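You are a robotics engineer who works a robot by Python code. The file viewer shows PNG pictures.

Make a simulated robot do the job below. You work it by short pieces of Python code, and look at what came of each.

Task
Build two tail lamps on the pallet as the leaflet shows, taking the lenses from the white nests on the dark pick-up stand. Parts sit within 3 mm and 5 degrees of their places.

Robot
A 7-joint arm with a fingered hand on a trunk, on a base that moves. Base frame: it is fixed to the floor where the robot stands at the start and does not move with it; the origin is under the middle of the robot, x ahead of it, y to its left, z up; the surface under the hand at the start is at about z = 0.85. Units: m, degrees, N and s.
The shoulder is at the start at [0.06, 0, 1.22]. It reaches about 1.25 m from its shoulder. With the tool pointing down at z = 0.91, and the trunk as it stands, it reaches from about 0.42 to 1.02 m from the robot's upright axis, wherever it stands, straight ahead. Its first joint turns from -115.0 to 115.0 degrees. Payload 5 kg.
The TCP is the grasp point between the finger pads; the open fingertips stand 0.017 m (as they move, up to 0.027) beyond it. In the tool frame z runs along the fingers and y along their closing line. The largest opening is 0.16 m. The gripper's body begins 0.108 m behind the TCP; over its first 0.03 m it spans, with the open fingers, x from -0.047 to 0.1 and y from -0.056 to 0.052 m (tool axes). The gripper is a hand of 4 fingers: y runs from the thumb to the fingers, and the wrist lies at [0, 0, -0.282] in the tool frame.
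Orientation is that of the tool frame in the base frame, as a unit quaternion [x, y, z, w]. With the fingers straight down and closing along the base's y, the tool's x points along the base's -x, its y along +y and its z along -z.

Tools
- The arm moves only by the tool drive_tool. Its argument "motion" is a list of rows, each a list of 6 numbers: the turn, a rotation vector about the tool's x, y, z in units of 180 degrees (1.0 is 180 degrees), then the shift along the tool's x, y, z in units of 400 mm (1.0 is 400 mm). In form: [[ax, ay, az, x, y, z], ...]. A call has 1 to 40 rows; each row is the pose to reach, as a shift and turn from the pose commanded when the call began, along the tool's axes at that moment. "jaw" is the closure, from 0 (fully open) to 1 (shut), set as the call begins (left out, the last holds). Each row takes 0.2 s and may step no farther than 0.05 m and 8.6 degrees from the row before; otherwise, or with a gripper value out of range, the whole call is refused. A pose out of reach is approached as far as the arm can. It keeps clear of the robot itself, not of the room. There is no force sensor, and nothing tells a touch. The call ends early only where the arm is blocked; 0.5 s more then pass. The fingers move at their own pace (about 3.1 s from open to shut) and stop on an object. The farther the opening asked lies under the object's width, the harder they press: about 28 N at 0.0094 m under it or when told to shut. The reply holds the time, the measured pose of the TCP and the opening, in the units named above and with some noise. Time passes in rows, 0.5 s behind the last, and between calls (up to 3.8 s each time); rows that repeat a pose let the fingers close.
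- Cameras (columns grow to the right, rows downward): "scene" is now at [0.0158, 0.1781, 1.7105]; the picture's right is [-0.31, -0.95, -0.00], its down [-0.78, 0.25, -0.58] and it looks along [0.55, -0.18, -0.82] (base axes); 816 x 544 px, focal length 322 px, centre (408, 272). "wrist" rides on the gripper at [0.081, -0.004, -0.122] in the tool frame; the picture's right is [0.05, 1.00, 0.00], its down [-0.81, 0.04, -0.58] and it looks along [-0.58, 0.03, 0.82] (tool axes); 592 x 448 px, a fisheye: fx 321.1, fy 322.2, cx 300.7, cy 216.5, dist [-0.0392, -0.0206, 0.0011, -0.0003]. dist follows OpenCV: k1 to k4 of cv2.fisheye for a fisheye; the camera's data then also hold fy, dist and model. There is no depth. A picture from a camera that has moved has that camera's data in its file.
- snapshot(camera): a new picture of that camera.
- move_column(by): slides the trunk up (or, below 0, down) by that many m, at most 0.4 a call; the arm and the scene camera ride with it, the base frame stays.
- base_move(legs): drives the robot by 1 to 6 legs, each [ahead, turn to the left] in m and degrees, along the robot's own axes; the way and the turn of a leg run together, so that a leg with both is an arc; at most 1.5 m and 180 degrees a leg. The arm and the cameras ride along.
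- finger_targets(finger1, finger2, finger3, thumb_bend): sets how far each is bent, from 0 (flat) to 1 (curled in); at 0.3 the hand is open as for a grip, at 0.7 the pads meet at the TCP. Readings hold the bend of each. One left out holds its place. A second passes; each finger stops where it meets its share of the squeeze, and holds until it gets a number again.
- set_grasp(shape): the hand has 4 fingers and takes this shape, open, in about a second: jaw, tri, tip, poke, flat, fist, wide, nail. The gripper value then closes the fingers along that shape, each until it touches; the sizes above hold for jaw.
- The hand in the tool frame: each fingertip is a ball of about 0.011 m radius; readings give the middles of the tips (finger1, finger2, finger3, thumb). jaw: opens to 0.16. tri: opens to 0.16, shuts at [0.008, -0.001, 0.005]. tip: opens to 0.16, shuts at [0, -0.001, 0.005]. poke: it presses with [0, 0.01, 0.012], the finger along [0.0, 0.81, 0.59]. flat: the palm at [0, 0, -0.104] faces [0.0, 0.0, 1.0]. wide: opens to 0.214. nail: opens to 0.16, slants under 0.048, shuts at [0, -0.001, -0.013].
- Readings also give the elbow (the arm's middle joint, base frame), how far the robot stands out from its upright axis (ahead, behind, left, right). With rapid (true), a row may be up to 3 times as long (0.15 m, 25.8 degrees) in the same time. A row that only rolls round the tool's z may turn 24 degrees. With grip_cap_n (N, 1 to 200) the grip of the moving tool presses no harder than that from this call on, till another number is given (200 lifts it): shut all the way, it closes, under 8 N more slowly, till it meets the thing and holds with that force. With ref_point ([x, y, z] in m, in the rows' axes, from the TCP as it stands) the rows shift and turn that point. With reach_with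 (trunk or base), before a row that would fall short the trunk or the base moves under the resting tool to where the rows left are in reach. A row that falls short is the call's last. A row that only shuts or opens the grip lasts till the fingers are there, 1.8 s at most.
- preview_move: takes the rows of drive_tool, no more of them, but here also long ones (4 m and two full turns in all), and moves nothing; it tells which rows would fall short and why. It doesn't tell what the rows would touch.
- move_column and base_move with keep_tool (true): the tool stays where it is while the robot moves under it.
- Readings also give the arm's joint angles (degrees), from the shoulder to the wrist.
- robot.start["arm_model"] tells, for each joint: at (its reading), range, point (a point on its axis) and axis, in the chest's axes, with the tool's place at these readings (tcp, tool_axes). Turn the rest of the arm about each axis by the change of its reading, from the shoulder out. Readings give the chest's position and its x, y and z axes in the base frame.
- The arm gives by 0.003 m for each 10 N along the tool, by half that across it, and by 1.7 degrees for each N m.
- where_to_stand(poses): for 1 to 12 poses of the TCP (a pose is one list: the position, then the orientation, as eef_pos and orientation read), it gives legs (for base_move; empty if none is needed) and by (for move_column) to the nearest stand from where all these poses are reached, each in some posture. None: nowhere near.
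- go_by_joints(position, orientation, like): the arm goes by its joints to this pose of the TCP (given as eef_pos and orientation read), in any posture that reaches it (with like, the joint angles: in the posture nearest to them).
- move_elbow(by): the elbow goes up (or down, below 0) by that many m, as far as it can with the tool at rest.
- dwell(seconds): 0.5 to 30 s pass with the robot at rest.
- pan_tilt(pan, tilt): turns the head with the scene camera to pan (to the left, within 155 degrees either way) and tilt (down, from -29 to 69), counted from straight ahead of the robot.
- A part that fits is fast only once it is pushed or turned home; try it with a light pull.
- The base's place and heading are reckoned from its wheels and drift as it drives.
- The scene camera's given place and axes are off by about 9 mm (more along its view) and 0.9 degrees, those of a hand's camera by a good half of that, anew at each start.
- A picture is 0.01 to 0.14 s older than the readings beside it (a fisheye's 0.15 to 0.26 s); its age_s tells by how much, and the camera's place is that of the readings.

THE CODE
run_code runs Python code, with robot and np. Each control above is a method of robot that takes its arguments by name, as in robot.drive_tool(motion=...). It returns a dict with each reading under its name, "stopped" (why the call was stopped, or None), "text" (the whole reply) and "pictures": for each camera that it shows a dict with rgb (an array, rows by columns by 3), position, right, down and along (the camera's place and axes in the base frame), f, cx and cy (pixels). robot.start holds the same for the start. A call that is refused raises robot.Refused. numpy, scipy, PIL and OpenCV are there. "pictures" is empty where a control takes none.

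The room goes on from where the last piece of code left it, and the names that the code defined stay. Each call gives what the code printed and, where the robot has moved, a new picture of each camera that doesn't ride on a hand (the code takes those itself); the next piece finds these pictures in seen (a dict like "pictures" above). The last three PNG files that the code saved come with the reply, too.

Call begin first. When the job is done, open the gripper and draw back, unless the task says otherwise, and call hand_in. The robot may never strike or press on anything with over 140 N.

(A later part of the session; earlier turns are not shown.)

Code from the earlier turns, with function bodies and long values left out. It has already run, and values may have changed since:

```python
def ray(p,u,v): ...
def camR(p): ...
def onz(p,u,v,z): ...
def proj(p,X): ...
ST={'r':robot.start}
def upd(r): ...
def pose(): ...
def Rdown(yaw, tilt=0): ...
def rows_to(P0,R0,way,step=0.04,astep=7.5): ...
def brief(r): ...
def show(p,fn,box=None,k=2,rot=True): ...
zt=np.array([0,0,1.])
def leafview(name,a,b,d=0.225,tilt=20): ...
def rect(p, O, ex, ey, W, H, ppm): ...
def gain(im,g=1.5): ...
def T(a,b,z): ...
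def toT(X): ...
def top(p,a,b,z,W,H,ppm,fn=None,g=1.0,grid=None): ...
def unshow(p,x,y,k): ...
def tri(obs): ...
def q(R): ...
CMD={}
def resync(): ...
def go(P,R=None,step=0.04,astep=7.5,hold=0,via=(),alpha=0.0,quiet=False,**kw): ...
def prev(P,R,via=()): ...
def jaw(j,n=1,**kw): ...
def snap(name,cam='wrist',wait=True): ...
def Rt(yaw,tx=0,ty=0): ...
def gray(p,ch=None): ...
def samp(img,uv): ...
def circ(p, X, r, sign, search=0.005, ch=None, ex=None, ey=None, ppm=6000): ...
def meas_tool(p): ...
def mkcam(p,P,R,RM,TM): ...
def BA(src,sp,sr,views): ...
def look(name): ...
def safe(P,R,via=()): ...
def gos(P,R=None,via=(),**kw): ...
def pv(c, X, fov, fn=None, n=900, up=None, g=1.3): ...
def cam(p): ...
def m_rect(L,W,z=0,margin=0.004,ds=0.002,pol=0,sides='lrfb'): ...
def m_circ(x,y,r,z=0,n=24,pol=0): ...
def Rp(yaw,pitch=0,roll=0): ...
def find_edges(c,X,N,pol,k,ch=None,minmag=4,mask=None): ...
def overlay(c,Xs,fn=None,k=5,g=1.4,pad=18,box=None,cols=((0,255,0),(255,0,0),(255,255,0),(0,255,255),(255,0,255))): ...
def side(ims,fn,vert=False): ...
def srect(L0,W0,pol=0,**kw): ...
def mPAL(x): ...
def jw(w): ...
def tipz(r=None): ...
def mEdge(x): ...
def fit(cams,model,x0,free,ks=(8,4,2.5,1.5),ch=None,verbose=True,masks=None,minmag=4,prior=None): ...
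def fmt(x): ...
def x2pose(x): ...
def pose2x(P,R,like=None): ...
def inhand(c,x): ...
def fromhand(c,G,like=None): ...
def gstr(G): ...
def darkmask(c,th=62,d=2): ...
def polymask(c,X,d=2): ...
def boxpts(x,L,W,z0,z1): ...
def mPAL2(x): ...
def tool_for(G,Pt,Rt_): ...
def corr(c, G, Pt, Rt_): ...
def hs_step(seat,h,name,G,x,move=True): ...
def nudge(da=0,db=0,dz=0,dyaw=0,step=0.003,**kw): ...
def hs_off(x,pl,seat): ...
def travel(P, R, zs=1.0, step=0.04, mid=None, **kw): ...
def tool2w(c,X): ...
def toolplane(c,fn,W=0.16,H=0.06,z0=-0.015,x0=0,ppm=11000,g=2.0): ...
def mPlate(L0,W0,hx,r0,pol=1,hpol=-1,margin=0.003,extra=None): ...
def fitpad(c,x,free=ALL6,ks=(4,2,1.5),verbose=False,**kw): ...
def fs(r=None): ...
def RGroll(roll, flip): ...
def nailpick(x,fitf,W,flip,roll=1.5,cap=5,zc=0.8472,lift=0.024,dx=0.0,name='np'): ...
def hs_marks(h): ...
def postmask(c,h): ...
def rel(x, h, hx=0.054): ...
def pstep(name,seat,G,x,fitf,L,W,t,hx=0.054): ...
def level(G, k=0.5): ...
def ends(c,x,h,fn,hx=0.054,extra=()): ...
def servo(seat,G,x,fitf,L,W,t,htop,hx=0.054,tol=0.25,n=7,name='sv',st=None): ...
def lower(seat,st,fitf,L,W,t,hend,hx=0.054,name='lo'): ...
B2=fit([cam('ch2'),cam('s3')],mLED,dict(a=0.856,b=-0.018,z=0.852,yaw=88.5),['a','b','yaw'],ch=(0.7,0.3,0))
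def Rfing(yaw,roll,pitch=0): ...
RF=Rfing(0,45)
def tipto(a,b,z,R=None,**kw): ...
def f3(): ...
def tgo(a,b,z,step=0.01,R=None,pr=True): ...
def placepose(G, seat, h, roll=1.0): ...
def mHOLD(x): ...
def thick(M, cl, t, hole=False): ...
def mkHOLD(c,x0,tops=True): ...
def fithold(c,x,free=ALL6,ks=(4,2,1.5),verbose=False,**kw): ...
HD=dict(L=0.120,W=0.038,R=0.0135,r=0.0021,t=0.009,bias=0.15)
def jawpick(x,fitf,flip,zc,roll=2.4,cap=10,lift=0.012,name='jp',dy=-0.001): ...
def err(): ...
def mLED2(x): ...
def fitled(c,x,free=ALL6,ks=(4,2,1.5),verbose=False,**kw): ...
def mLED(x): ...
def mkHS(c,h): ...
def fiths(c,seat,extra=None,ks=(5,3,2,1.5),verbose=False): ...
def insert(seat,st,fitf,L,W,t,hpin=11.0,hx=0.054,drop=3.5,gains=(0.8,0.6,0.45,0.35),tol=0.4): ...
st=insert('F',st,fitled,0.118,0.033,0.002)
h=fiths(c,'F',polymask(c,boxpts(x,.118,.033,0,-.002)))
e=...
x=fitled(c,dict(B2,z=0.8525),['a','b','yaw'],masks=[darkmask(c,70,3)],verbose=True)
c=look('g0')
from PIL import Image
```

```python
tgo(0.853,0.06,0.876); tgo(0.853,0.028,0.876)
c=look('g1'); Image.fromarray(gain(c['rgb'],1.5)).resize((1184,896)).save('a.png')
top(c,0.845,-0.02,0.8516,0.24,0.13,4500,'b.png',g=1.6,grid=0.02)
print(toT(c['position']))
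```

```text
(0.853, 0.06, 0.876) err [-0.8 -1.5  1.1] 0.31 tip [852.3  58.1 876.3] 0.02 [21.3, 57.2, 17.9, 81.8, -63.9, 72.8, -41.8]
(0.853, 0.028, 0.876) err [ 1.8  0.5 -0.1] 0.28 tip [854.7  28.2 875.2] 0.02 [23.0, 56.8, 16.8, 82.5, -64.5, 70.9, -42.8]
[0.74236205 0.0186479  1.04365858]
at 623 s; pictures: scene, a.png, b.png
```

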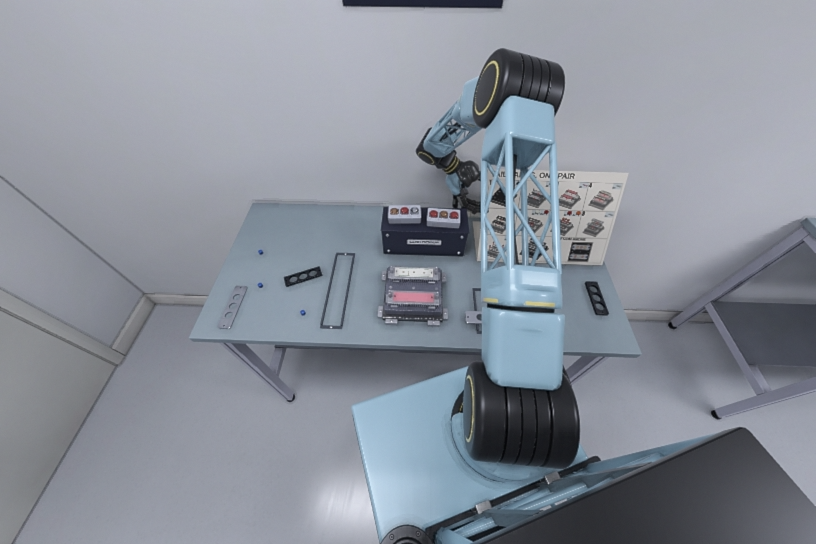

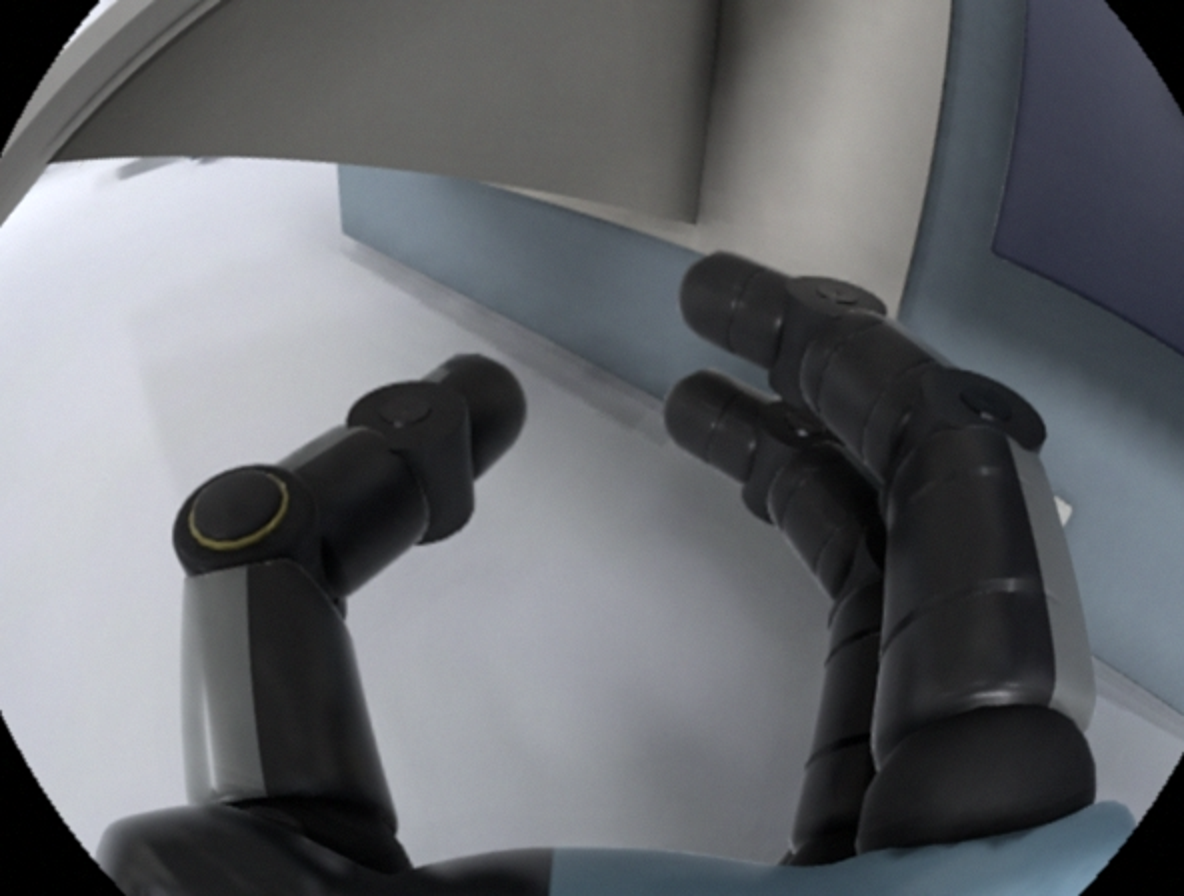

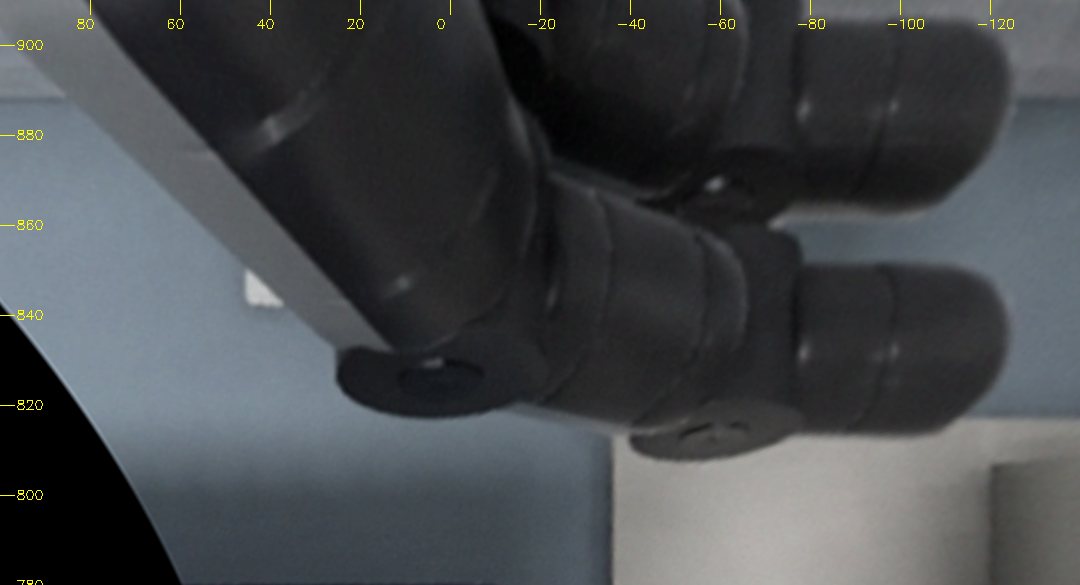

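```python
for z in (0.866,0.8625,0.861,0.8595): tgo(0.854,0.027,z,0.004)
tgo(0.854,0.06,0.8595,0.005)
c=look('g2'); 
i1=top(c,0.845,0.02,0.8516,0.24,0.13,4500,None,g=1.6,grid=0.02)
tgo(0.854,0.10,0.8595,0.005)
c=look('g3'); 
i2=top(c,0.845,0.06,0.8516,0.24,0.13,4500,None,g=1.6,grid=0.02)
side([i1,i2],'b.png',True)
```

```text
(0.854, 0.027, 0.866) err [ 2.2 -0.3  0.3] 0.28 tip [856.2  26.4 865.6] 0.02 [22.9, 57.6, 16.4, 82.3, -64.7, 70.4, -42.4]
(0.854, 0.027, 0.8625) err [ 1.2 -2.2  0.5] 0.28 tip [855.2  24.4 862.3] 0.02 [22.8, 57.9, 16.3, 82.2, -64.7, 70.3, -42.3]
(0.854, 0.027, 0.861) err [ 1.6  0.  -0.6] 0.33 tip [855.6  27.  861.4] 0.02 [22.9, 57.9, 16.4, 82.2, -64.7, 69.9, -42.2]
(0.854, 0.027, 0.8595) err [ 1.6 -0.3  2.2] 0.62 tip [856.   27.3 863.1] 0.02 [23.0, 57.8, 16.4, 82.4, -64.7, 69.6, -42.0]
(0.854, 0.06, 0.8595) err [0.7 0.6 1.4] 0.33 tip [855.2  58.5 861.1] 0.02 [21.0, 58.6, 17.5, 81.3, -64.1, 71.7, -40.9]
(0.854, 0.1, 0.8595) err [-0.4  2.2  1. ] 0.33 tip [853.2 114.1 860.7] 0.0 [18.2, 59.4, 17.8, 79.7, -62.6, 73.7, -40.0]
at 634 s; pictures: scene, b.png
```

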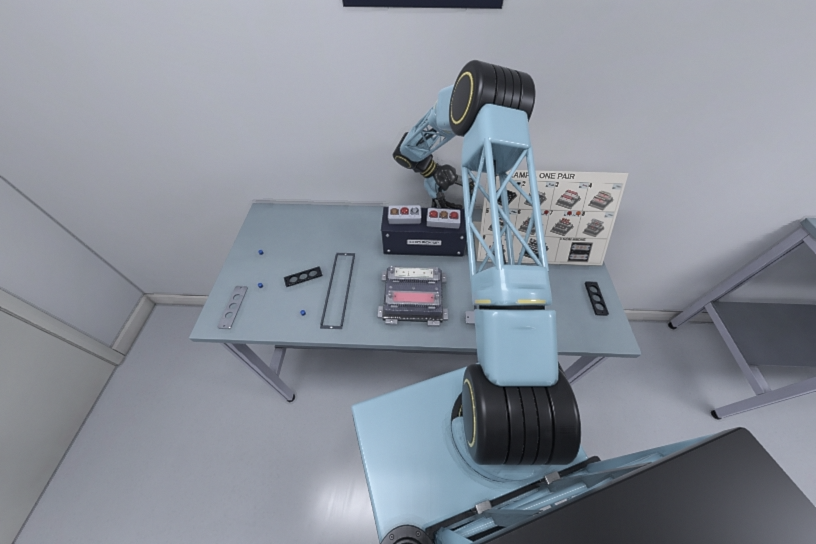

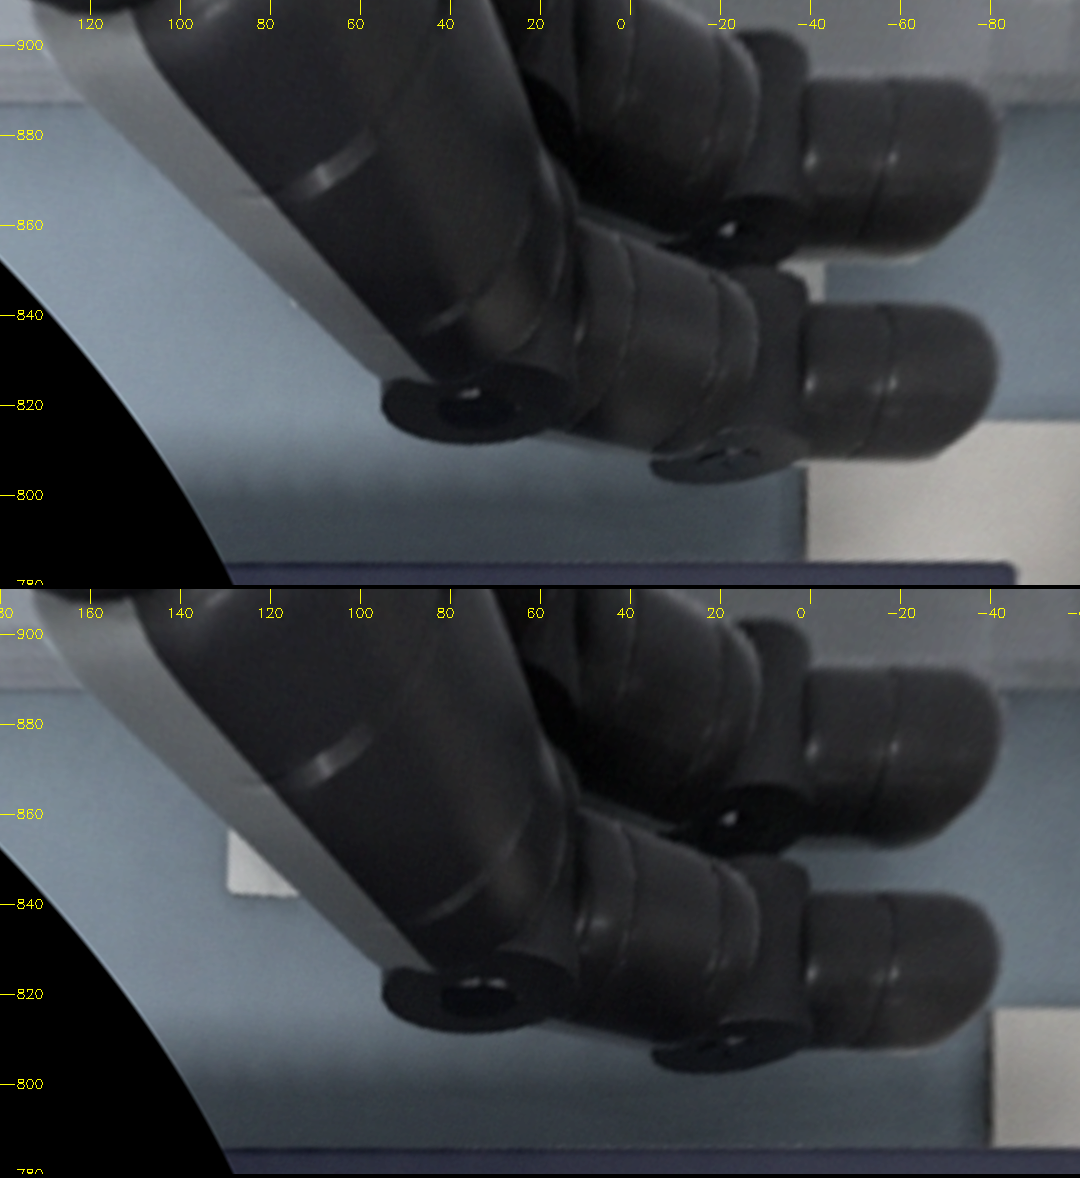

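```python
ims=[]
for b in (0.19,0.28,0.37,0.45):
    tgo(0.853,b,0.8595,0.005)
    c=look('g4'); ims.append(top(c,0.845,b-0.02,0.8516,0.24,0.11,3000,None,g=1.6,grid=0.02))
side(ims,'b.png',True)
```

```text
(0.853, 0.19, 0.8595) err [ 1.7 -0.7  1.1] 0.23 tip [855.2 198.6 860.9] 0.0 [12.9, 62.0, 20.4, 74.5, -60.8, 79.5, -38.3]
(0.853, 0.28, 0.8595) err [0.9 0.8 1. ] 0.4 tip [853.8 290.1 860.7] 0.0 [6.7, 65.5, 21.8, 66.7, -58.5, 85.1, -37.8]
(0.853, 0.37, 0.8595) err [-0.5  0.9  0.4] 0.37 tip [852.4 380.1 860.2] 0.0 [-0.5, 70.5, 21.7, 54.9, -55.9, 91.3, -39.3]
(0.853, 0.45, 0.8595) err [-0.2  0.3  0.6] 0.23 tip [853.7 459.6 860.9] 0.0 [-7.2, 77.9, 22.6, 38.5, -55.9, 98.9, -42.9]
at 655 s; pictures: scene, b.png
```

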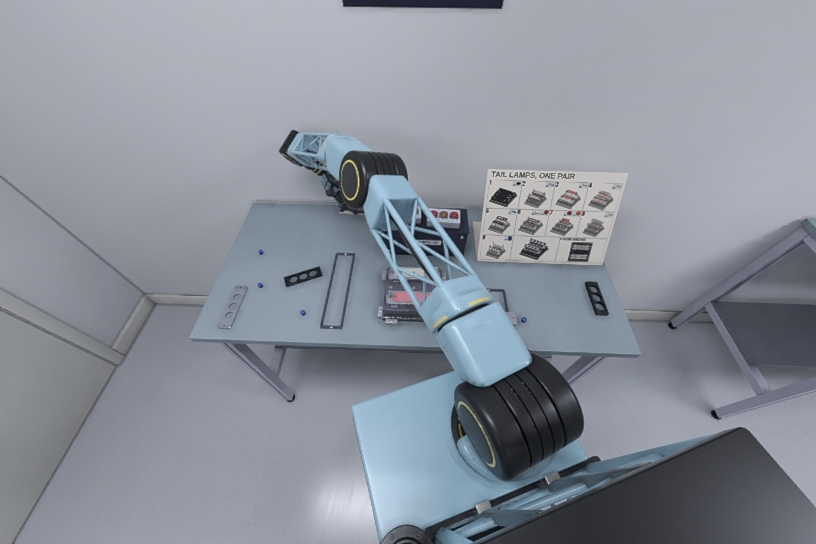

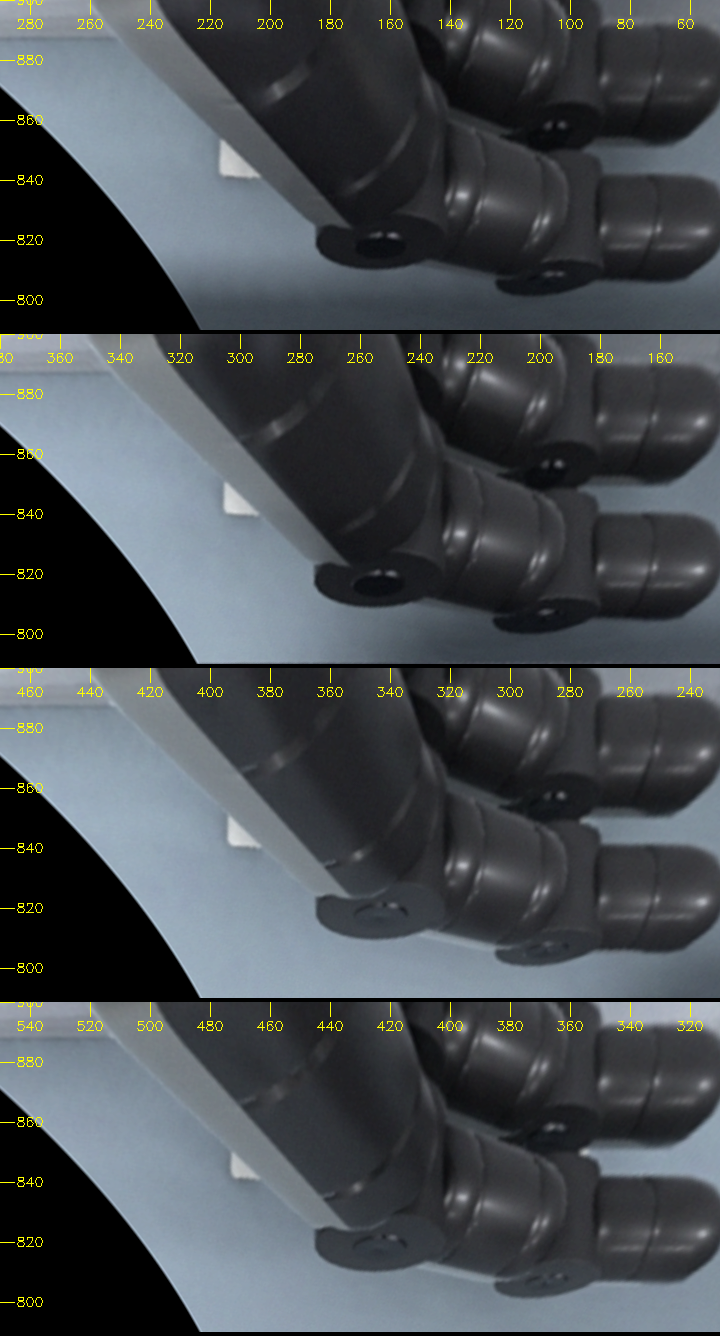

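```python
tgo(0.80,0.46,0.8595,0.005); tgo(0.75,0.465,0.8595,0.005); tgo(0.72,0.467,0.8595,0.005)
tgo(0.72,0.467,0.875,0.004); tgo(0.72,0.48,0.98,0.03)
go(T(0.70,0.47,1.05),Rt(-45)); go(T(0.70,0.45,1.03),Rt(-90))
upd(robot.set_grasp(shape='nail')); jaw(jw(0.045),3,grip_cap_n=2.5)
c=look('g5'); top(c,0.74,0.43,0.8516,0.26,0.26,3500,'b.png',g=1.3,grid=0.02); brief(ST['r'])
```

```text
(0.8, 0.46, 0.8595) err [ 0.9 -0.3  0.8] 0.37 tip [801.2 469.1 859.9] 0.0 [-6.8, 71.7, 23.2, 53.2, -53.7, 95.2, -34.6]
(0.75, 0.465, 0.8595) err [ 1.6 -0.5  0.9] 0.23 tip [751.9 473.7 859.7] 0.0 [-6.6, 67.5, 24.8, 63.4, -52.7, 93.2, -28.3]
(0.72, 0.467, 0.8595) err [ 0.  -0.1  0.4] 0.37 tip [720.4 476.3 859.5] 0.0 [-6.3, 65.4, 26.2, 69.0, -52.4, 92.1, -24.5]
(0.72, 0.467, 0.875) err [ 0.1 -0.9 -0.2] 0.2 tip [720.9 463.3 875. ] 0.02 [-6.4, 64.3, 26.2, 69.1, -52.0, 93.0, -25.2]
(0.72, 0.48, 0.98) err [0.4 1.6 0.9] 0.11 tip [721.  478.7 980.9] 0.02 [-6.9, 58.2, 27.4, 67.2, -50.1, 99.6, -29.2]
t 675.5 pos [0.8129, 0.1776, 1.0296] q [0.821, 0.571, 0.0, -0.002] w 0.0469 stop None J [2.1, 46.3, 24.5, 82.4, -21.0, 56.0, 47.9]
at 676 s; pictures: scene, b.png
```

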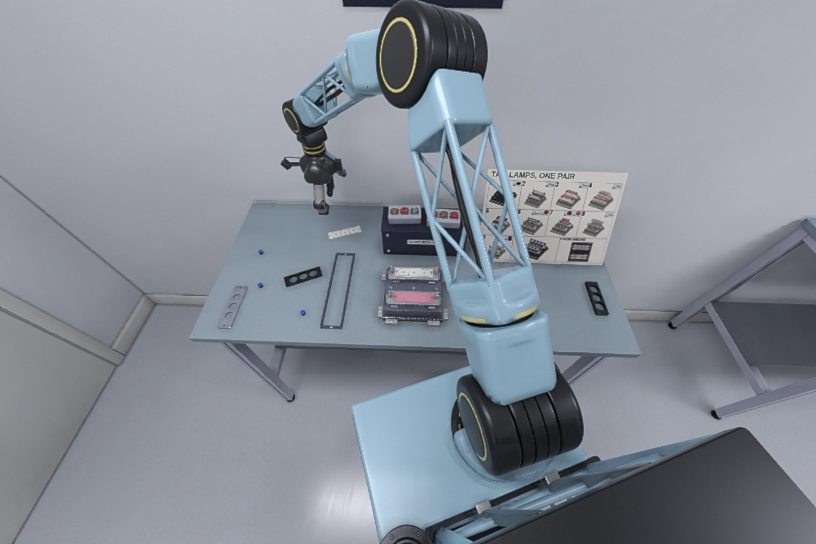

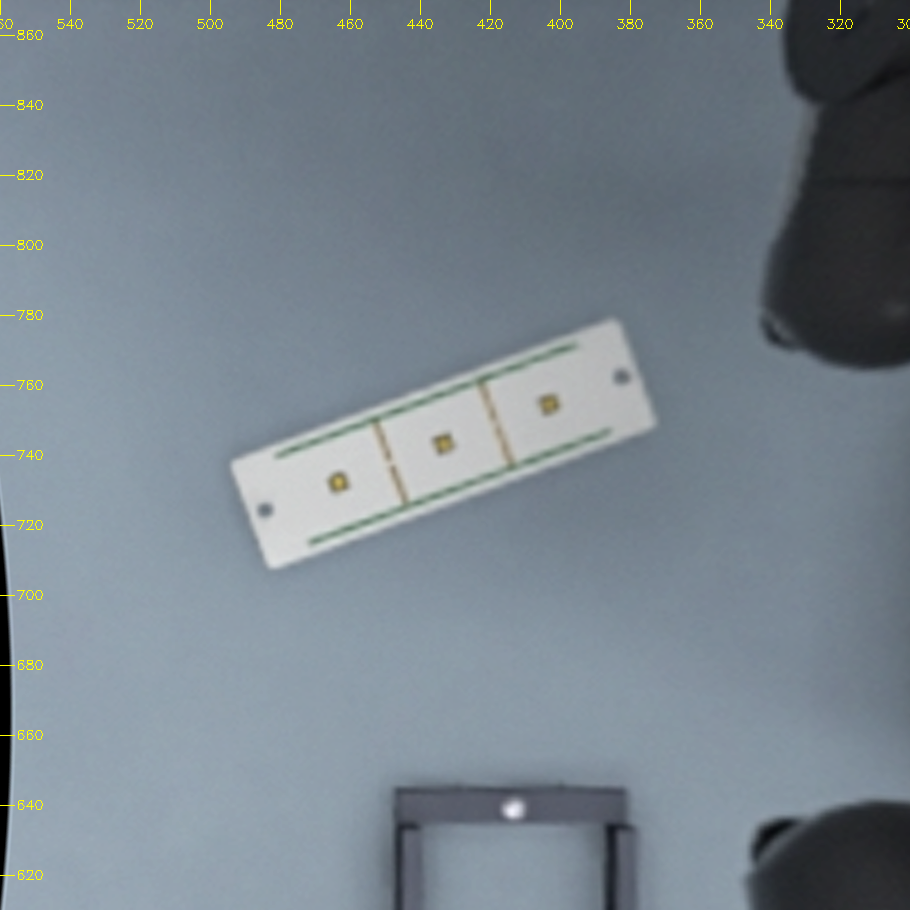

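```python
x=fitled(c,dict(a=0.743,b=0.433,z=0.852,yaw=110.4),['a','b','yaw'],ks=(6,3,2,1.5),verbose=True)
go(T(x['a'],x['b'],0.90),Rt(x['yaw']-180),step=0.02)
c=look('g6'); x=fitled(c,x,['a','b','z','yaw'],ks=(8,4,2,1.5),verbose=True)
go(T(x['a'],x['b'],0.865),Rt(x['yaw']-180),step=0.01)
c,x,G=nailpick(x,fitled,0.034,1,cap=2.5)
overlay(c,[x['_X']],'a.png',k=3)
```

```text
pitch=0.00 roll=0.00 bias=0.00 a=743.09 b=433.48 z=852.00 yaw=110.43 L=117.78 W=32.85 gi=12.50 go=13.97 r=2.19 | inl 412/412 rms 0.30
pitch=0.00 roll=0.00 bias=0.00 a=743.36 b=433.55 z=853.64 yaw=110.46 L=117.78 W=32.85 gi=12.50 go=13.97 r=2.19 | inl 412/412 rms 0.19
down inhand [ 0.25 -0.05 -4.1 ] ypr [1.7983e+02 1.4000e-01 1.5600e+00] 0.8486
t 683.0 w 0.0384 [0.02, 0.65, 0.02, 0.5] yz [(121.7, -13.1), (28.9, -11.7), (124.4, -15.0), (-32.1, -13.9)]
t 684.9 w 0.0243 [0.09, 0.7, 0.1, 0.52] yz [(115.6, -7.6), (21.3, -11.1), (115.5, -6.7), (-26.6, -15.2)]
pitch=-0.20 roll=-0.79 bias=0.00 a=742.00 b=433.44 z=854.78 yaw=110.83 L=117.78 W=32.85 gi=12.50 go=13.97 r=2.19 | inl 388/412 rms 0.23
shut inhand [ 0.12 -2.25 -4.77] ypr [-179.89   -0.19    1.07]
t 685.4 w 0.0242 [0.1, 0.7, 0.1, 0.52] yz [(114.6, -6.9), (21.3, -11.1), (115.5, -6.7), (-26.6, -15.2)]
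pitch=-0.13 roll=-1.74 bias=0.00 a=740.96 b=432.48 z=875.15 yaw=110.81 L=117.78 W=32.85 gi=12.50 go=13.97 r=2.19 | inl 387/412 rms 0.22
up inhand [ 0.34 -2.28 -4.11] ypr [-1.7989e+02 -1.6000e-01  0.0000e+00]
t 687.0 w 0.0227 [0.12, 0.7, 0.11, 0.53] yz [(112.7, -5.8), (21.3, -11.1), (113.8, -5.7), (-27.4, -13.5)]
at 687 s; pictures: scene, a.png
```

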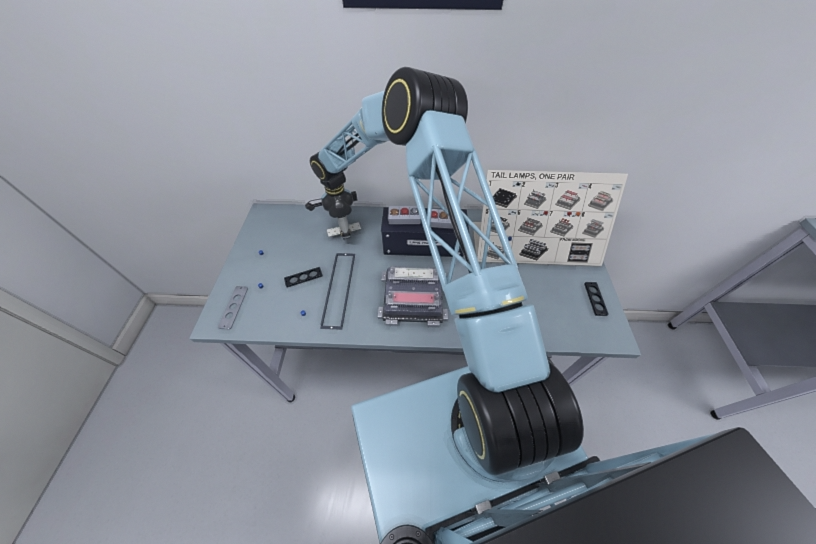

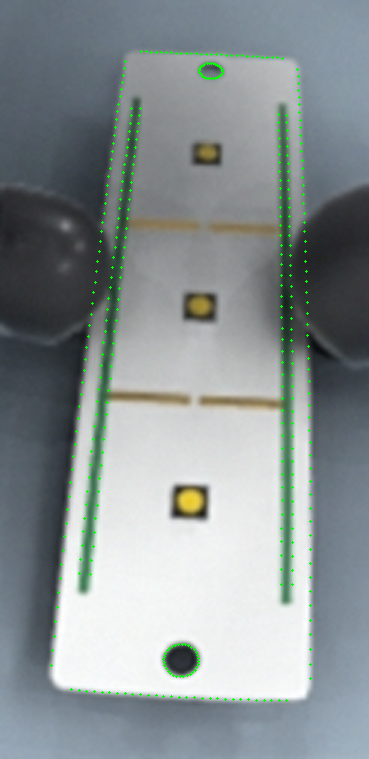

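```python
P,R=placepose(G,'N',0.022,1.5)
travel(P,R,1.03,step=0.03,mid=[(T(0.56,0.42,1.03),Rt(-10)),(T(0.50,0.28,1.03),Rt(80))])
st=pstep('b2','N',G,x,fitled,0.118,0.033,0.002); fs()
ends(st[0],st[2],st[3],'a.png')
```

```text
+b [-0.47 -0.83 22.41] -b [-1.05 -0.84 22.34] roll -1.9 inhand [ 0.33 -2.31 -3.94] ypr [-1.799e+02 -8.000e-02 -3.600e-01] 345 101 w 0.0226 hs [437.  174.2 912.2  90.6]
t 695.0 w 0.0226 [0.12, 0.7, 0.11, 0.53] yz [(112.7, -5.8), (21.3, -11.1), (113.8, -5.7), (-27.4, -13.5)]
at 695 s; pictures: scene, a.png
```

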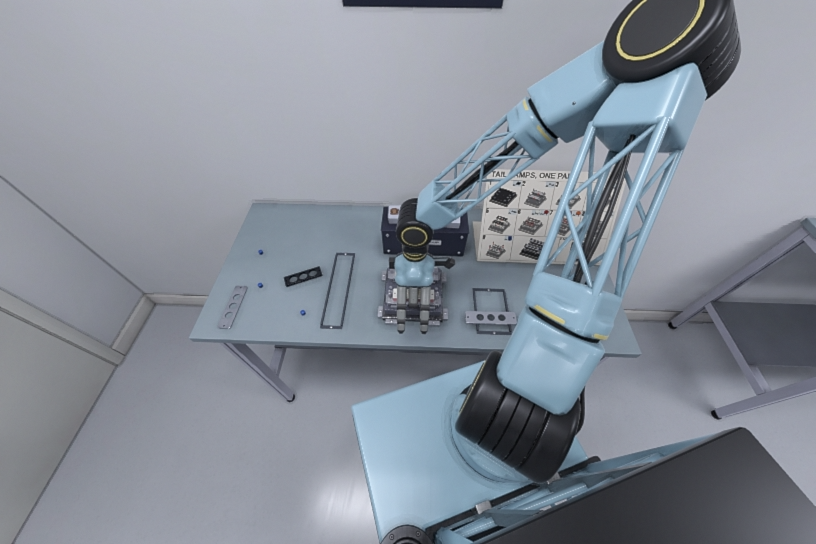

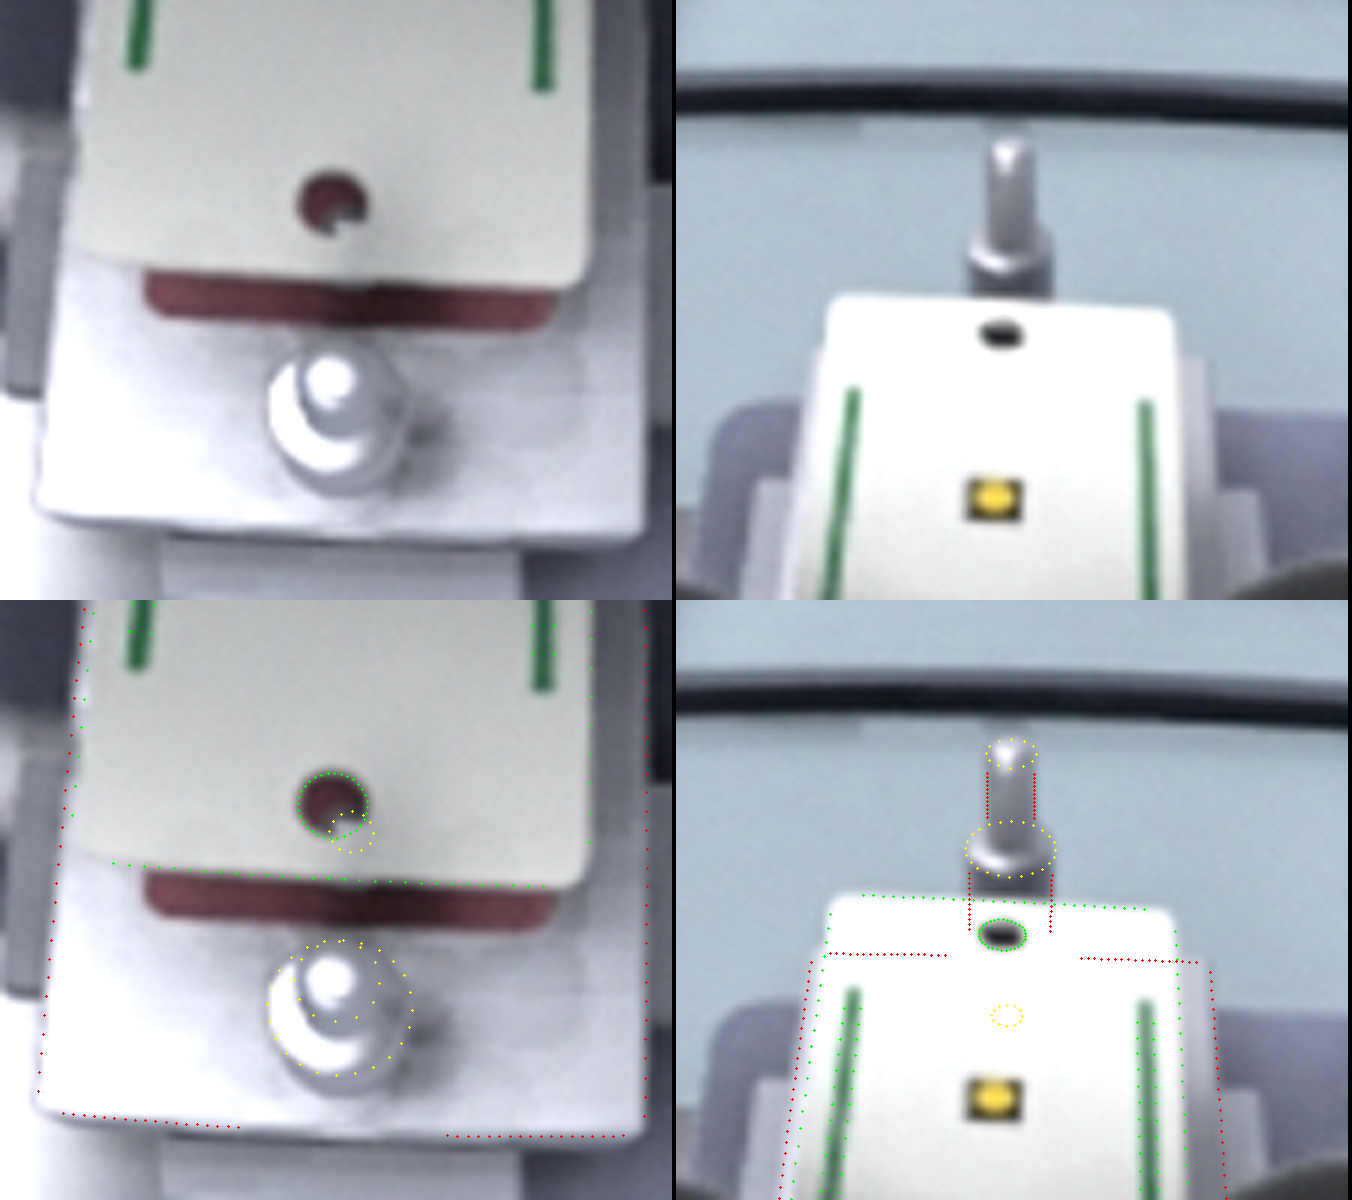

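```python
st=insert('N',st,fitled,0.118,0.033,0.002); fs()
ends(st[0],st[2],st[3],'a.png')
```

```text
+b [ 0.21  0.21 16.02] -b [ 0.47  0.21 15.87] roll -1.6 inhand [ 0.32 -2.3  -3.93] ypr [-1.7992e+02 -9.0000e-02 -1.2000e-01] 368 163 w 0.0226 hs [436.  174.6 912.   90.2]
+b [ 0.4   0.05 14.72] -b [ 0.67  0.05 14.74] roll -1.7 inhand [ 0.32 -2.3  -3.95] ypr [-1.7992e+02 -1.2000e-01 -1.6000e-01] 371 163 w 0.0226 hs [436.6 173.8 912.1  90. ]
+b [ 0.38  0.07 14.79] -b [ 0.62  0.07 14.84] roll -1.7 inhand [ 0.32 -2.3  -3.97] ypr [-1.7992e+02 -1.3000e-01 -1.1000e-01] 371 161 w 0.0226 hs [436.4 173.8 911.8  90. ]
+b [ 0.51  0.09 13.38] -b [ 0.75  0.09 13.49] roll -1.5 inhand [ 0.31 -2.29 -3.98] ypr [-1.7992e+02 -1.3000e-01  1.0000e-02] 365 165 w 0.0226 hs [435.8 174.3 912.5  90.1]
+b [ 0.48 -0.    8.97] -b [ 0.68  0.06 12.64] roll -1.2 inhand [ 0.33 -2.22 -4.  ] ypr [179.99  -2.04   0.28] 368 208 w 0.0227 hs [435.9 174.4 912.1  90. ]
t 700.2 w 0.0227 [0.12, 0.7, 0.11, 0.53] yz [(112.7, -5.8), (21.3, -11.1), (113.8, -5.7), (-27.4, -13.5)]
at 700 s; pictures: scene, a.png
```

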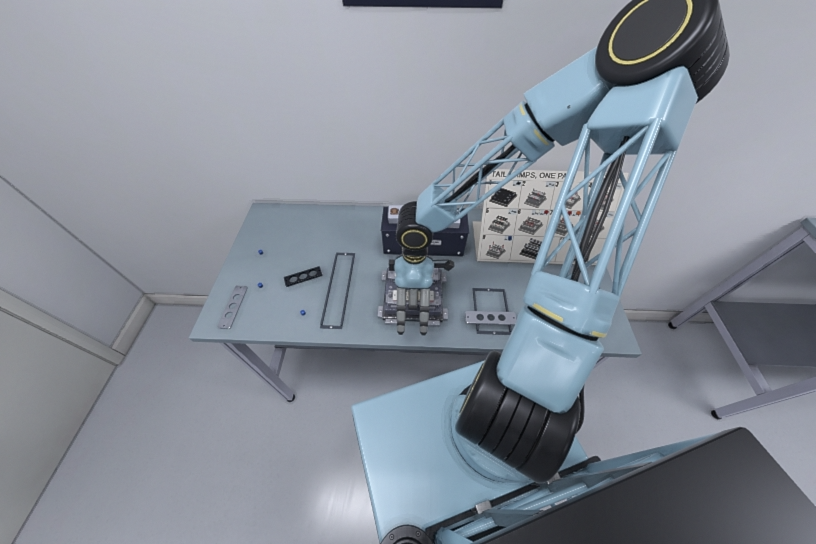

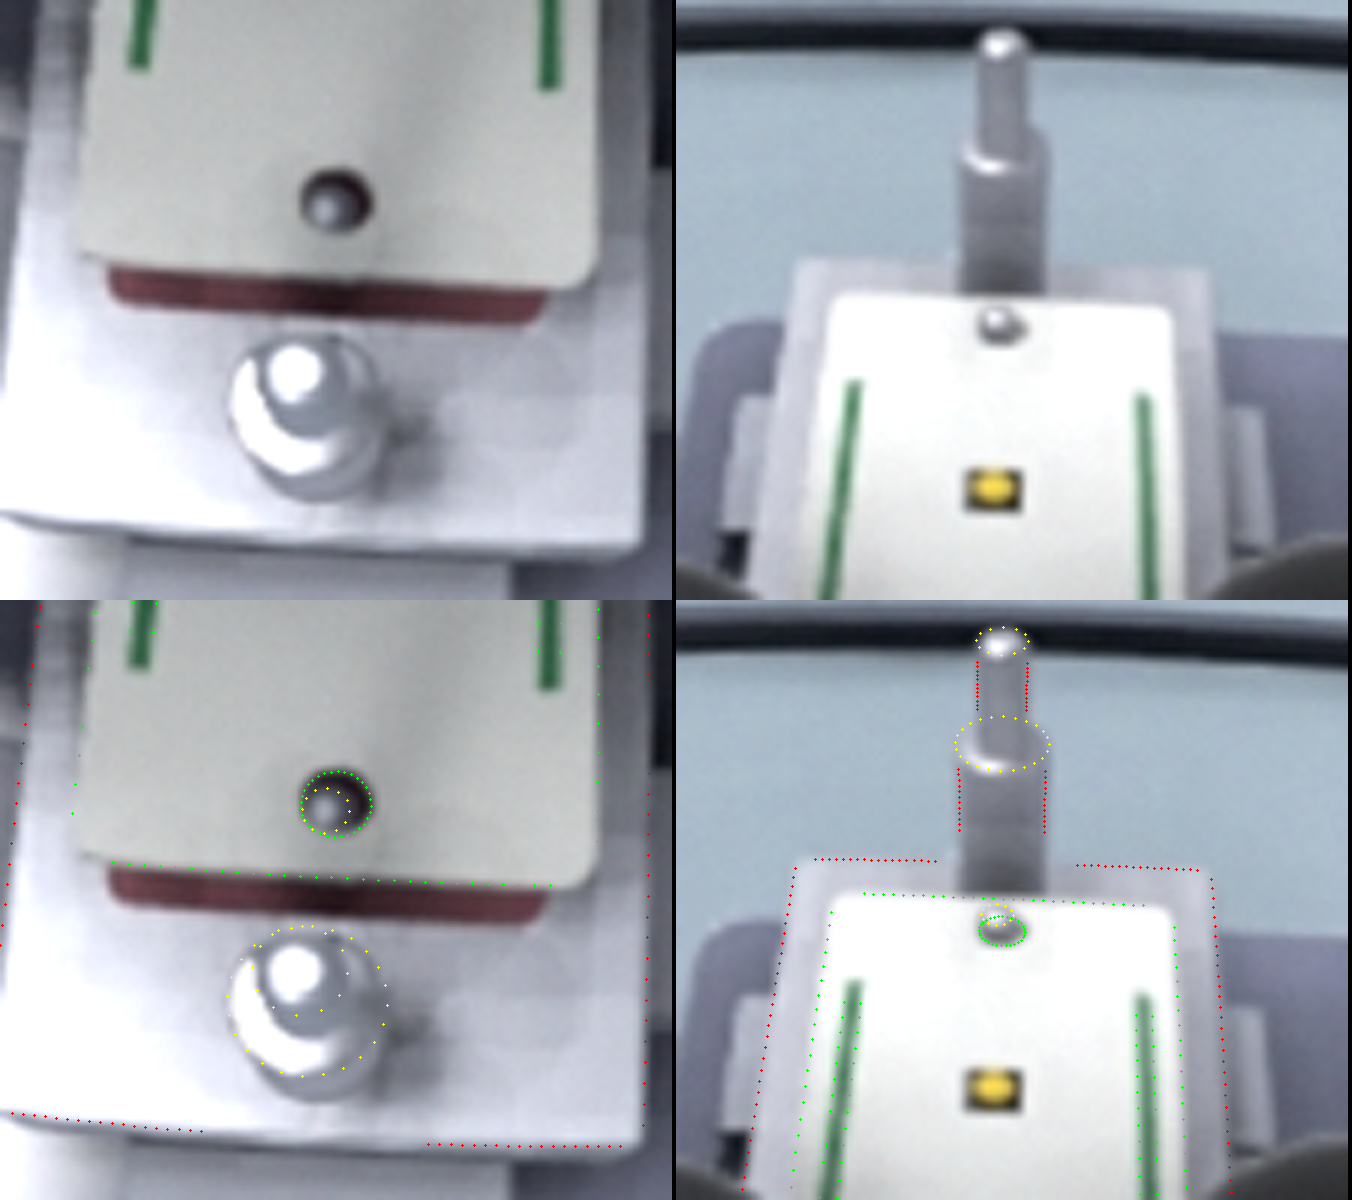

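```python
nudge(-0.8,0,0,-0.1); st=pstep('sv','N',st[1],st[2],fitled,0.118,0.033,0.002)
ends(st[0],st[2],st[3],'a.png')
```

```text
+b [-0.32  0.    8.99] -b [-0.18  0.05 12.24] roll -1.7 inhand [ 0.28 -2.28 -3.96] ypr [179.97  -1.8   -0.23] 366 196 w 0.0227 hs [436.1 174.9 912.9  90.1]
at 701 s; pictures: scene, a.png
```

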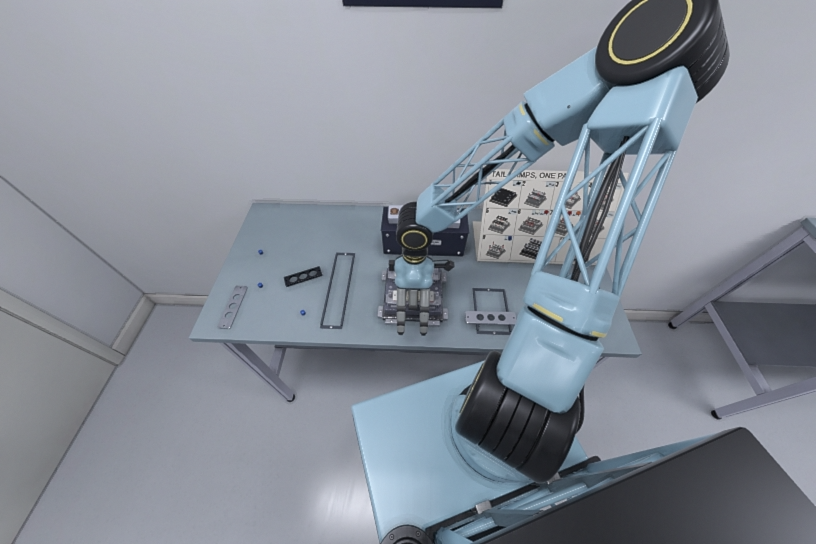

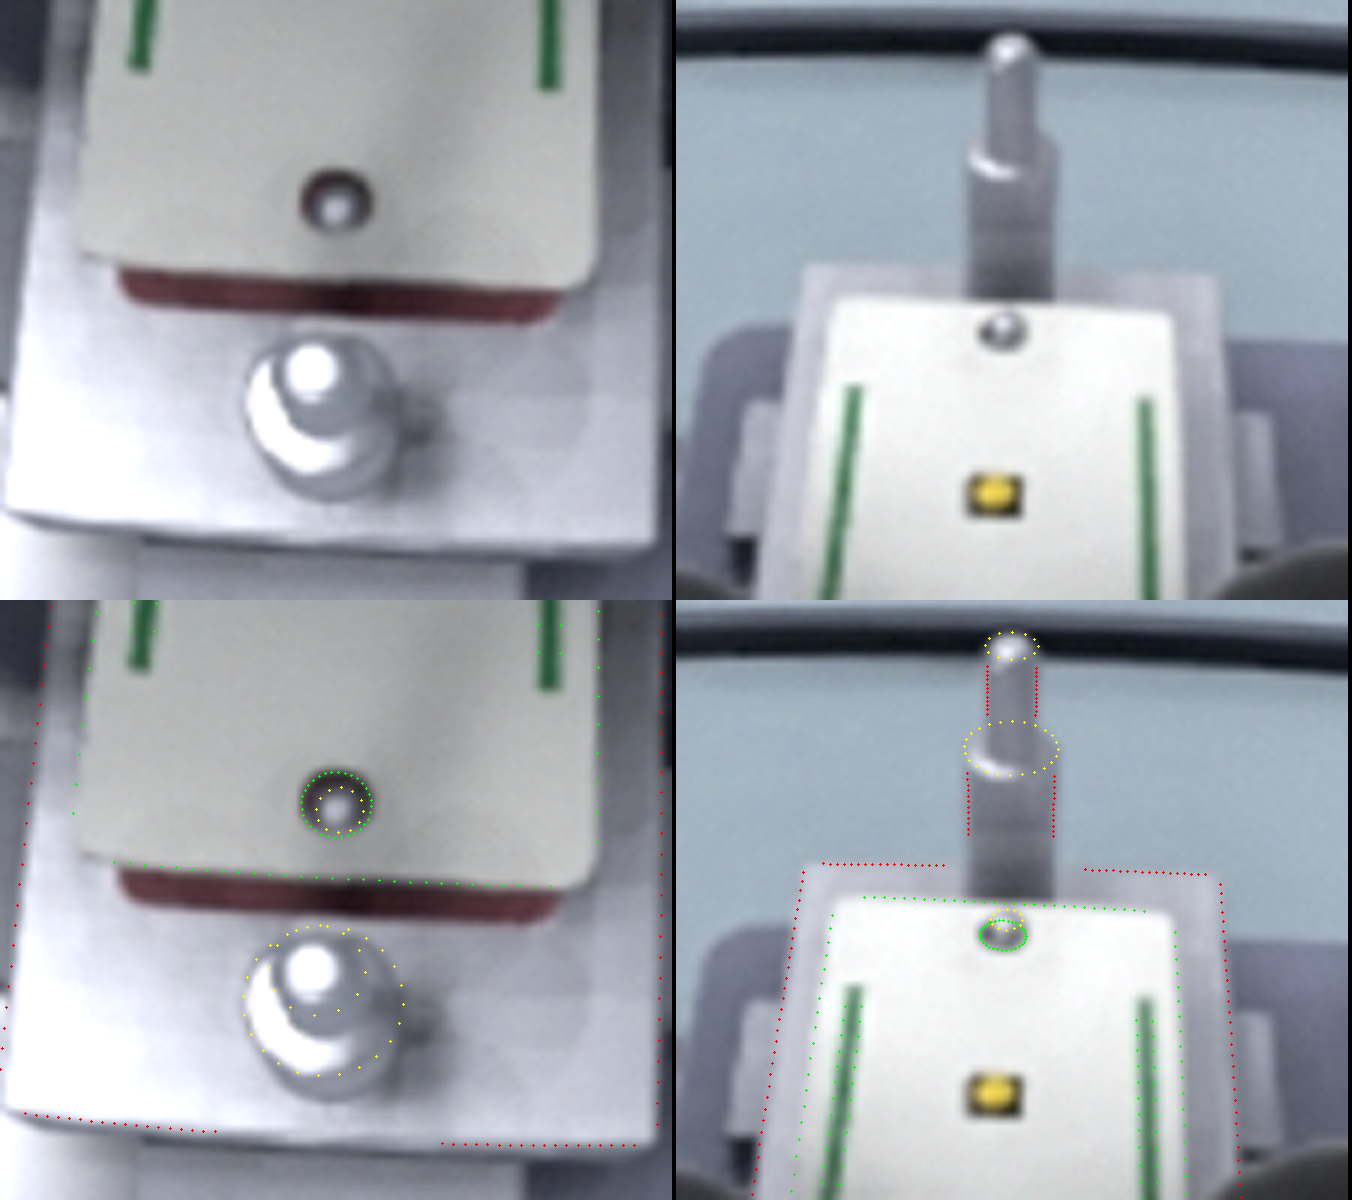

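```python
for i in range(3):
    m=st[4].mean(0)
    if m[2]<4.4: break
    nudge(-0.3*m[0],-0.3*m[1],-min(3.0,m[2]-3.9)); st=pstep('lo','N',st[1],st[2],fitled,0.118,0.033,0.002)
    if abs(st[4][0,2]-st[4][1,2])>4.2: print('tilt'); break
ends(st[0],st[2],st[3],'a.png')
```

```text
+b [-0.33  0.05  6.31] -b [-0.35  0.08  9.05] roll -2.1 inhand [ 0.26 -2.57 -3.92] ypr [179.93  -1.6   -0.64] 352 210 w 0.0226 hs [436.1 174.5 912.5  90.1]
+b [-0.34 -0.36  4.09] -b [-0.32 -0.36  4.67] roll -1.6 inhand [ 0.21 -2.52 -3.86] ypr [ 1.7994e+02 -4.6000e-01 -1.0000e-01] 351 196 w 0.0226 hs [436.  174.8 913.   90.1]
at 704 s; pictures: scene, a.png
```

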